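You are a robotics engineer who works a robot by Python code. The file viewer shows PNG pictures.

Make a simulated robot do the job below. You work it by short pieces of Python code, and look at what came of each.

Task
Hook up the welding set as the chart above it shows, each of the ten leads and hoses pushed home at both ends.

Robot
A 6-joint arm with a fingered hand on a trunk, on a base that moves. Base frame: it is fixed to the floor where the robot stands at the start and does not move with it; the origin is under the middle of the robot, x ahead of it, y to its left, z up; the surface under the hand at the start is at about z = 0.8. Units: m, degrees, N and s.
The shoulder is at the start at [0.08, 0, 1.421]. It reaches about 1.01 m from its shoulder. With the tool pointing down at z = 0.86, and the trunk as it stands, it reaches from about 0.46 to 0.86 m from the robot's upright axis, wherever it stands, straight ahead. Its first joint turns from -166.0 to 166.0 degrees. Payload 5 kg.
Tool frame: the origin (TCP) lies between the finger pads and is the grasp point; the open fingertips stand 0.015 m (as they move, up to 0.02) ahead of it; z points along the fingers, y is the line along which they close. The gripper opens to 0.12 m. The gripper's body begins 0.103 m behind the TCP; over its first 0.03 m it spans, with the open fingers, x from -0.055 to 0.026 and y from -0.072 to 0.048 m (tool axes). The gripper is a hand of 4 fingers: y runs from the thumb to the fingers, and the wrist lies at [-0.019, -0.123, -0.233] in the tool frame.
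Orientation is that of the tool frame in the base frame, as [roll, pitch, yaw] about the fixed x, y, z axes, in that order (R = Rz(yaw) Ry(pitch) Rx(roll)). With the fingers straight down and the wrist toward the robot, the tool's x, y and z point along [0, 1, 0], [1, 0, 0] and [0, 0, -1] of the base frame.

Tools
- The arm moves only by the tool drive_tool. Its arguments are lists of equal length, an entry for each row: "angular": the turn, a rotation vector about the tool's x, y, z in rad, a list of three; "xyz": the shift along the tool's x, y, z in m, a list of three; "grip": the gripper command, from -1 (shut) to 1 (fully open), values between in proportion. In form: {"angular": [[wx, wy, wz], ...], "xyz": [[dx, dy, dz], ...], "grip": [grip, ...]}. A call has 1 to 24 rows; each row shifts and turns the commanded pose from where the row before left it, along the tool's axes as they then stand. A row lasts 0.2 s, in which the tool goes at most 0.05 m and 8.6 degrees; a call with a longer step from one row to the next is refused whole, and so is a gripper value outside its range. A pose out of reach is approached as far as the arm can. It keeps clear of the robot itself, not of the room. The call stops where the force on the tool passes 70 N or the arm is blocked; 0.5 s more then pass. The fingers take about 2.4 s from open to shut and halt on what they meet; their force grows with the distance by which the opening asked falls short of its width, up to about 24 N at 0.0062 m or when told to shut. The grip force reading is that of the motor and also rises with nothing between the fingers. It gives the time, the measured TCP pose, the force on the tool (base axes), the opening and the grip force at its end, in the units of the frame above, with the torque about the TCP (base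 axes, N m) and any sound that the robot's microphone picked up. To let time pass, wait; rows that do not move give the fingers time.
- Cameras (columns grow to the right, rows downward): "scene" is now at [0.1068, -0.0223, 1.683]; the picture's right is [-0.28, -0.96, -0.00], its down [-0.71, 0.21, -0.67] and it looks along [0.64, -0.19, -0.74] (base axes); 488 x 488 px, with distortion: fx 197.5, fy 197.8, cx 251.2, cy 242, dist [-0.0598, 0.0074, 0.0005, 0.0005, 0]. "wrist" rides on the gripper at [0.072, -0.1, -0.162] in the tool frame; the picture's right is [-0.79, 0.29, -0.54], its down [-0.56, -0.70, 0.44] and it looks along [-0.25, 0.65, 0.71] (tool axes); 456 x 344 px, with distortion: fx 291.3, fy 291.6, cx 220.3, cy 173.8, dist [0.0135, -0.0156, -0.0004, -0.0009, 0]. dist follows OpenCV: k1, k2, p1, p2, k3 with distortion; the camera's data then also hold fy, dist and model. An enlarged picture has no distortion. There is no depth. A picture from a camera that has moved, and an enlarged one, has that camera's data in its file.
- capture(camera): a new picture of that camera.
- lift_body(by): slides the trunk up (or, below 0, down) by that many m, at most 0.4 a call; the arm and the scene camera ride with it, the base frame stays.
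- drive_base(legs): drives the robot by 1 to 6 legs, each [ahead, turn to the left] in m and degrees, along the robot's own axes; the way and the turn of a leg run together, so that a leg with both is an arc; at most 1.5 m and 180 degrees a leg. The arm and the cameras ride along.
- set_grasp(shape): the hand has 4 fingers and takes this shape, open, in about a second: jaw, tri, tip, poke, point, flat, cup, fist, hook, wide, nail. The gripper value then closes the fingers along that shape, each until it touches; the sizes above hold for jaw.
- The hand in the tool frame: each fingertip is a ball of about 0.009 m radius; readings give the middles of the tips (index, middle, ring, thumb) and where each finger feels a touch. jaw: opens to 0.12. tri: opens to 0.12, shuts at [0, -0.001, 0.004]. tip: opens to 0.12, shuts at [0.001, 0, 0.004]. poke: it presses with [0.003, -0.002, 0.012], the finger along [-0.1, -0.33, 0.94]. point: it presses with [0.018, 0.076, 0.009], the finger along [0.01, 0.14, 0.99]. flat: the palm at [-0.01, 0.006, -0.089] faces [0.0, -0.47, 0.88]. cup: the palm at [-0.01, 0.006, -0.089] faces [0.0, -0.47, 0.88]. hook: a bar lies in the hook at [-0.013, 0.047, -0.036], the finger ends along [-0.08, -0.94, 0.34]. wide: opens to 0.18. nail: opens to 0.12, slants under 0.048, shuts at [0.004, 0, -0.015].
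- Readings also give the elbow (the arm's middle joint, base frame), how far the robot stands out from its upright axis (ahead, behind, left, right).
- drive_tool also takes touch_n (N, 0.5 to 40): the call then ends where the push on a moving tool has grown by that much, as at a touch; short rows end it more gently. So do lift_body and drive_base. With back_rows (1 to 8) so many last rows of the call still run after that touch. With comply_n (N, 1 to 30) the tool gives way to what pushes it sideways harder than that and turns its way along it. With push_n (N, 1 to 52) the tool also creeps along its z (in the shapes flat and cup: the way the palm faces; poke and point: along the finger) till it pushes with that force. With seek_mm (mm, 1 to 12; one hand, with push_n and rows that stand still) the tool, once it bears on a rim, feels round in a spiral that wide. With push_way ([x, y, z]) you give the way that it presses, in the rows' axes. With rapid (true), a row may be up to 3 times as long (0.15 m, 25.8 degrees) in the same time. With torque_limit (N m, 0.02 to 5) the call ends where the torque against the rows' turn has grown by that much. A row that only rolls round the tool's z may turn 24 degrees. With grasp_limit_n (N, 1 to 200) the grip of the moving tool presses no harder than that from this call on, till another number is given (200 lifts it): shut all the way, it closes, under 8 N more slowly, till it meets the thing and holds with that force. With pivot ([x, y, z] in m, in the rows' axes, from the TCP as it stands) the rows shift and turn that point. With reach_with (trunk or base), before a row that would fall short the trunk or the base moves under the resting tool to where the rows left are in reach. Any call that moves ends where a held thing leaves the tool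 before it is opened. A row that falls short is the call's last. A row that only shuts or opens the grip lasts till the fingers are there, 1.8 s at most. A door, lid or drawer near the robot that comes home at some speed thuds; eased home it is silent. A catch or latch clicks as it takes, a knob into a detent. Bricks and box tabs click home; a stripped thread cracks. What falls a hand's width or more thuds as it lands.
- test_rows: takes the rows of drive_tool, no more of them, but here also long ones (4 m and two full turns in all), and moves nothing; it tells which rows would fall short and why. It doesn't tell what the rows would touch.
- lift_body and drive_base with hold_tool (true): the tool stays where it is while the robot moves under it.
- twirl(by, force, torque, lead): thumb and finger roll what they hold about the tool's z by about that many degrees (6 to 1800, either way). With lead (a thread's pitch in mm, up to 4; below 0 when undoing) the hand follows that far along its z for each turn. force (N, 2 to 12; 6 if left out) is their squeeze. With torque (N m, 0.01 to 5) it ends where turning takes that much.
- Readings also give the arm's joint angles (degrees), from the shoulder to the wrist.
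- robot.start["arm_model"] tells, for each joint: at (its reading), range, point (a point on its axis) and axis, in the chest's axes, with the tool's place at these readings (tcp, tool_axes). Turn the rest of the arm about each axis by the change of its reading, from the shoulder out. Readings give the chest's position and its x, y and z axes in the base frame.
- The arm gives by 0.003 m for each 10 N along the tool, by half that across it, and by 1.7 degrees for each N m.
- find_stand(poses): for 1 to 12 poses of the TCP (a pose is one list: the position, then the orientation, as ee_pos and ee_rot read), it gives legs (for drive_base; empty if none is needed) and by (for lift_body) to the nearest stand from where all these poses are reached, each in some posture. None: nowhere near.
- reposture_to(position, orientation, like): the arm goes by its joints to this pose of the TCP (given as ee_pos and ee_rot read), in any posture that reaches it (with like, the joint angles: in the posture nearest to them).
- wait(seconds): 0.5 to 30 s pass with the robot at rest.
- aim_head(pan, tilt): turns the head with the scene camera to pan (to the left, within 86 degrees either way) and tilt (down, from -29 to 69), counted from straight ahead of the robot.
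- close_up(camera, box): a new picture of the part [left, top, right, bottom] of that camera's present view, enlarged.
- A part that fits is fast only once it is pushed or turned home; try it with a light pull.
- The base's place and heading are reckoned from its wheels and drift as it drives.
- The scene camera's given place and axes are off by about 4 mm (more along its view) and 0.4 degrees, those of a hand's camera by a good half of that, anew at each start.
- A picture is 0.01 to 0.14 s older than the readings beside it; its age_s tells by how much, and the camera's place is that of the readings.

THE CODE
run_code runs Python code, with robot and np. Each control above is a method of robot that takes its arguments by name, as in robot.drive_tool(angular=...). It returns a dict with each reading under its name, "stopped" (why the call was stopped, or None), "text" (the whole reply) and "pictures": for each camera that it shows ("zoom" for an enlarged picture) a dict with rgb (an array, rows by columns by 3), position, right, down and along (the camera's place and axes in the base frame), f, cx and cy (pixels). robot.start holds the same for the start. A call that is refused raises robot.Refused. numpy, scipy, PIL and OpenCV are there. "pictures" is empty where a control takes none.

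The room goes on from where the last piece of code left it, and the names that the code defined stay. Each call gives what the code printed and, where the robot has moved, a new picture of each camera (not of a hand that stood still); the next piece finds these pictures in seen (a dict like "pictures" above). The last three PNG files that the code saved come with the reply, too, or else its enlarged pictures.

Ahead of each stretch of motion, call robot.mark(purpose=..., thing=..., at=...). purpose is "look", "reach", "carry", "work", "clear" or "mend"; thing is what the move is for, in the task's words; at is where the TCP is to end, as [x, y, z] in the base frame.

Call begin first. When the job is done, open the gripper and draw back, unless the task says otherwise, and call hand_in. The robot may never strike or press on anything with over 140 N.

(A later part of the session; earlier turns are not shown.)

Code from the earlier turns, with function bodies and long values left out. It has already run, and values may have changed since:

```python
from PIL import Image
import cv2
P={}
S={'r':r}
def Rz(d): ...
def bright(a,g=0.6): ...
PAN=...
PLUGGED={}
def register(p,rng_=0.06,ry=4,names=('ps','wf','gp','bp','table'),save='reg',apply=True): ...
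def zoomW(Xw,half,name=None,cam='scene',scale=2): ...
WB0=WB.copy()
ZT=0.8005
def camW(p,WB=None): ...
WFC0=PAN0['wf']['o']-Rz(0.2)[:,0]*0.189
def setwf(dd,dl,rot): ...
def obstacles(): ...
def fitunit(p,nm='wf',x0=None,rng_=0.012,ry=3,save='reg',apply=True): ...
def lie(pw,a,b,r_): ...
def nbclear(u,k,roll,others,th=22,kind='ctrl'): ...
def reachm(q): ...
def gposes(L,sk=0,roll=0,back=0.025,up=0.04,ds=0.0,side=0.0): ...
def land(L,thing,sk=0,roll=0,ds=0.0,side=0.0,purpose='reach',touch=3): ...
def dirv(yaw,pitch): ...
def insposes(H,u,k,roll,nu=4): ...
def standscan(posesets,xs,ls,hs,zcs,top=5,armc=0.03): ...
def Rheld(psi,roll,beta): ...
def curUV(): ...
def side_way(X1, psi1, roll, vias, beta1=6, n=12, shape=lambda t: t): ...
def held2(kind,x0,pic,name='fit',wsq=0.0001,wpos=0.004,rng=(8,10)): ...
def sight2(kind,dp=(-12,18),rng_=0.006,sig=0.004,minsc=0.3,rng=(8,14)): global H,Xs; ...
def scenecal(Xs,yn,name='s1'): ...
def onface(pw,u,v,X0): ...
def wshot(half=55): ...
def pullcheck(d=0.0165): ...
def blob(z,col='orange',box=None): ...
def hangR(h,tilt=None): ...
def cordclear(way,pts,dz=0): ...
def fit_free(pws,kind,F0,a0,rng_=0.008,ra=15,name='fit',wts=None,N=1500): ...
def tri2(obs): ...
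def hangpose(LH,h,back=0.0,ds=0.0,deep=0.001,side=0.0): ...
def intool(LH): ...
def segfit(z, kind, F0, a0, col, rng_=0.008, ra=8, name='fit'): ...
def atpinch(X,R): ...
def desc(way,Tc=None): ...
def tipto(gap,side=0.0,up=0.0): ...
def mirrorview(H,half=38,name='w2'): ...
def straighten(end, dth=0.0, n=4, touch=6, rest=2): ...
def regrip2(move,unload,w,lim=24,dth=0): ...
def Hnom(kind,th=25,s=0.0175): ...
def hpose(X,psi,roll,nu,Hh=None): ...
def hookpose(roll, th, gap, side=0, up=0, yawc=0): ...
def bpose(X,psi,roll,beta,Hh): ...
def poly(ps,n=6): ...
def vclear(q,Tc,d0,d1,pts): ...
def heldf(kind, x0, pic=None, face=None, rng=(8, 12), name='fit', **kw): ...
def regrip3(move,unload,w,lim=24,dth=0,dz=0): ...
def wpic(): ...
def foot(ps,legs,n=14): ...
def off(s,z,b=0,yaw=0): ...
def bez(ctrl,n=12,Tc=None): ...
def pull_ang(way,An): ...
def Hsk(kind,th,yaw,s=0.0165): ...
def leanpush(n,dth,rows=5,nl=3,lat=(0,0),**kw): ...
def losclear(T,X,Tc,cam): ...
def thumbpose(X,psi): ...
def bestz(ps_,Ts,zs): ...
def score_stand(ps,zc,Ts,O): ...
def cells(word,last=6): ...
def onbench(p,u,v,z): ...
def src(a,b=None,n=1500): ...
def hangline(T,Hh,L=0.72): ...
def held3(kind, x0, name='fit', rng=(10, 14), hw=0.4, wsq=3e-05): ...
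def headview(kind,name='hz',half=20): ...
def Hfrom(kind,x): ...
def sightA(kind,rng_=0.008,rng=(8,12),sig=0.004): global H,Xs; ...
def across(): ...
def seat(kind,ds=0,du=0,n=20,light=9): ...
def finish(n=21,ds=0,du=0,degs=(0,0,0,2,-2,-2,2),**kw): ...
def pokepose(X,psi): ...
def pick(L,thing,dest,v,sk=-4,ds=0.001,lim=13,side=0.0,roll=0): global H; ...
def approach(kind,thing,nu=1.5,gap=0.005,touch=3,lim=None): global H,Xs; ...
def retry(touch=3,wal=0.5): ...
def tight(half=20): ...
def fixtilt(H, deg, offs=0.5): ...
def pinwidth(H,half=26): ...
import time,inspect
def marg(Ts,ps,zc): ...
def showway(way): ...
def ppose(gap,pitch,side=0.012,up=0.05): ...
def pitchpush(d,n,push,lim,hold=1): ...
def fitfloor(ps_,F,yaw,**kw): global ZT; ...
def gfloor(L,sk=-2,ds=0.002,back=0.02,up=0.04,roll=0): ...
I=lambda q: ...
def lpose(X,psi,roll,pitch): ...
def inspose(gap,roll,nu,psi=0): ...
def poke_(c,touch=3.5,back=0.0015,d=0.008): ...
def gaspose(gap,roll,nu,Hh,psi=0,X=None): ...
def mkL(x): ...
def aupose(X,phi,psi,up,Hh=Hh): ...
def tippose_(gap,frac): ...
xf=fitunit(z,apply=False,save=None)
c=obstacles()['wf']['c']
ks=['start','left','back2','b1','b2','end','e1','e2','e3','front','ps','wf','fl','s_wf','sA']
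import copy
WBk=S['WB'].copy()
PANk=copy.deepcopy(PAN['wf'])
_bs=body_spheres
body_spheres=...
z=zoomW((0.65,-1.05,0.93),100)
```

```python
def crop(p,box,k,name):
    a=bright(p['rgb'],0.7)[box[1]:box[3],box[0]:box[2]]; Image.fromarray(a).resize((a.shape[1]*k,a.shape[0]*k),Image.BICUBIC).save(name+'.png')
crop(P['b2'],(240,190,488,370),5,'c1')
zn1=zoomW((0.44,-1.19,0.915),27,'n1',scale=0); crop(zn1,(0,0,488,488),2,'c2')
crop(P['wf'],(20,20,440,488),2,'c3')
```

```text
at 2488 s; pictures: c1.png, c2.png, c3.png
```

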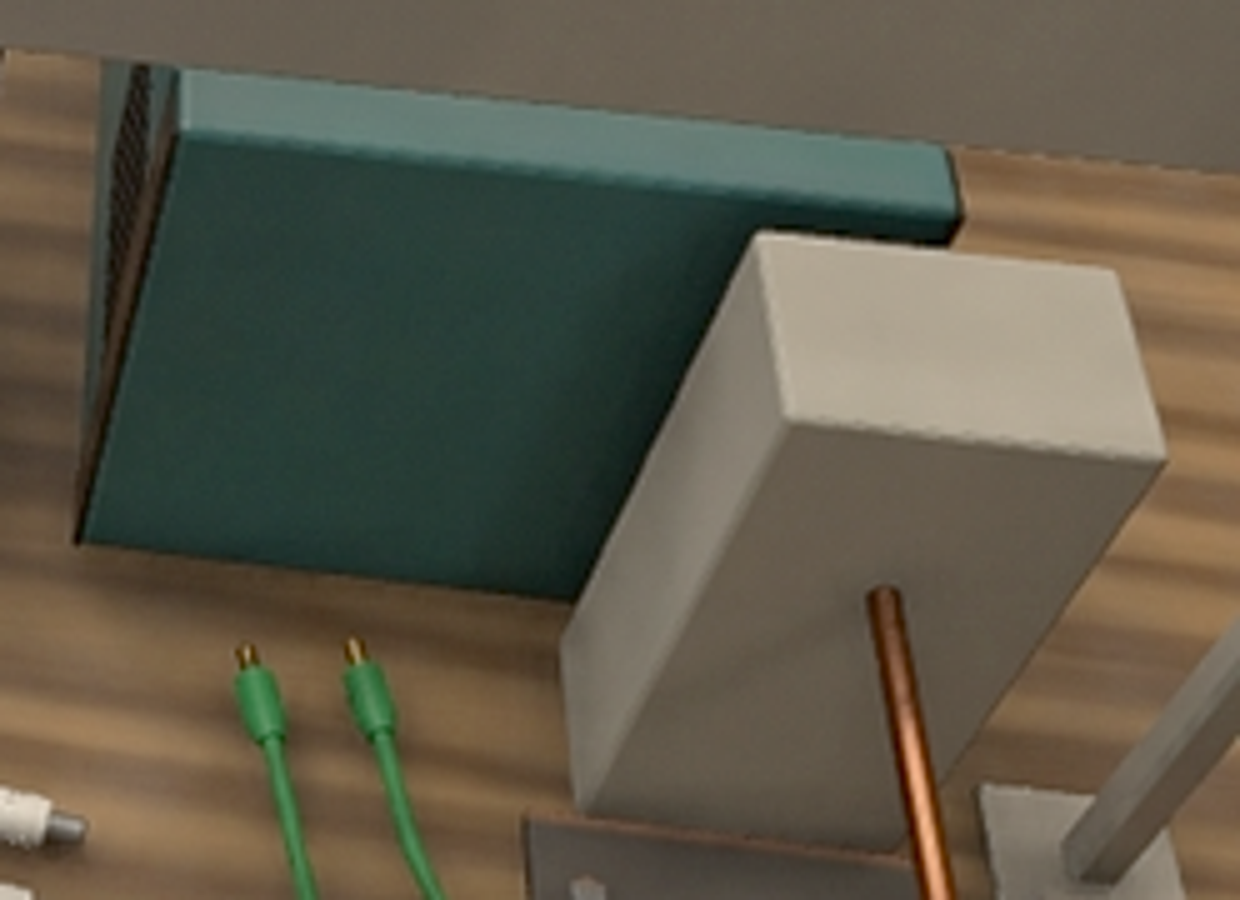

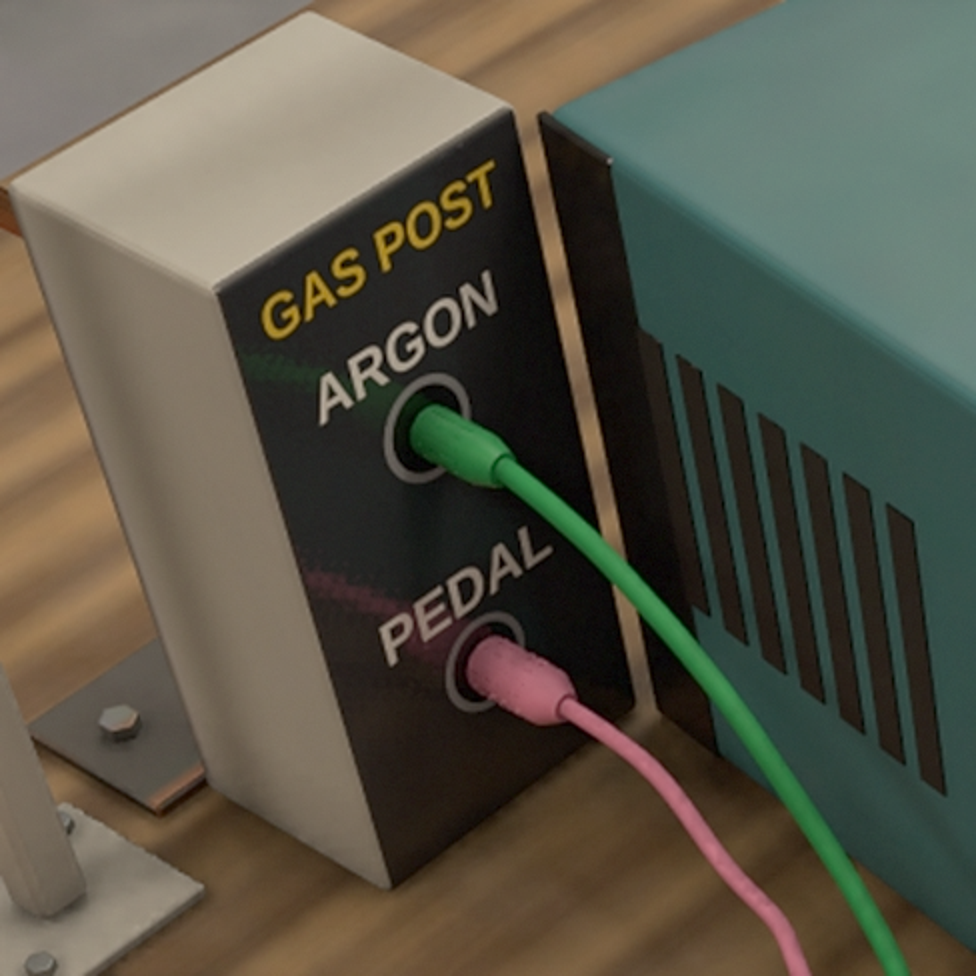

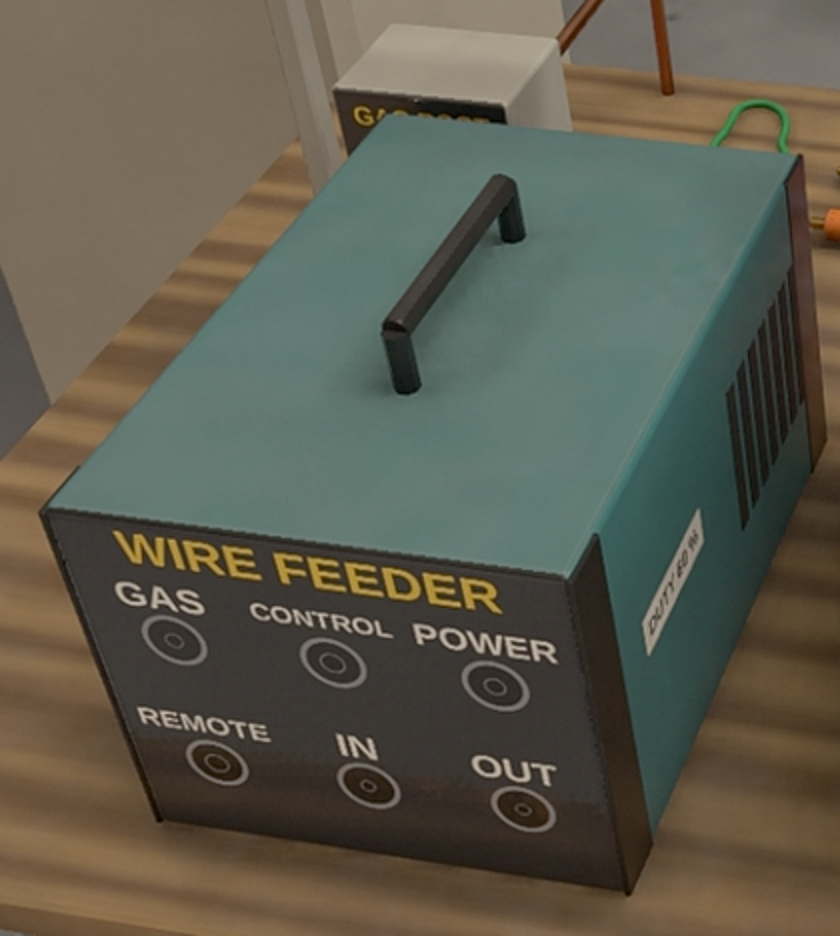

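```python
pn=camW(zn1); px=lambda u,v,k,o=(0,0):((u+0.5)/k-0.5+o[0],(v+0.5)/k-0.5+o[1])
gb=onbench(pn,*px(635,705,2),ZT); wb=onbench(pn,*px(658,712,2),ZT); gb2=onbench(pn,*px(391,888,2),ZT); print('now, on bench',(wb-gb)[:2],'post face',(gb-gb2)[:2])
zs_=np.arange(1.0,1.05,0.0005); zg=zs_[np.argmin([np.linalg.norm((onbench(pn,*px(510,108,2),z_)-gb)[:2]) for z_ in zs_])]; zw_=zs_[np.argmin([np.linalg.norm((onbench(pn,*px(540,113,2),z_)-wb)[:2]) for z_ in zs_])]; print('heights',zg,zw_)
_S=S['WB'].copy(); setwf(0,0,0); S['WB']=np.array(WB0).copy(); register(P['back2'],rng_=0.03,ry=2,save=None); register(P['b2'],rng_=0.01,ry=1,names=('ps','gp'),save=None); pb=camW(P['b2']); S['WB']=_S; PAN['wf']=PANk
o=(240,190); g1_=onbench(pb,*px(757,232,5,o),zg); g2_=onbench(pb,*px(1115,270,5,o),zg); w1_=onbench(pb,*px(964,214,5,o),zw_); wl=onbench(pb,*px(176,132,5,o),zw_); print('before',(w1_-g1_)[:2],'post face',(g1_-g2_)[:2],'WF rear',(wl-w1_)[:2])
dc=(wb-gb)[:2]-(w1_-g1_)[:2]
for y0,y1 in ((0.2,-9.7),(0,-9.4),(-0.3,-9.0)):
    c=dc+((Rz(y1)-Rz(y0))@[0.189,0.137,0])[:2]; print(y0,y1,'corner',dc.round(4),'centre',c.round(4),np.linalg.norm(c).round(4))
```

```text
now, on bench [0.0091 0.002 ] post face [0.0013 0.1164]
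heights 1.0284999999999969 1.0289999999999968
register [-0.0549  0.0374 -1.9928] score 0.715
register [ 0.0049  0.008  -0.4059] score 0.786
before [ 0.0199 -0.0721] post face [0.0005 0.1188] WF rear [0.0008 0.2717]
0.2 -9.7 corner [-0.0109  0.0741] centre [0.01   0.0397] 0.0409
0 -9.4 corner [-0.0109  0.0741] centre [0.009  0.0414] 0.0424
-0.3 -9.0 corner [-0.0109  0.0741] centre [0.0075 0.0439] 0.0445
at 2488 s; pictures: none, as the robot has not moved
```

Request:
hand_in()

```text
Handed in.
```

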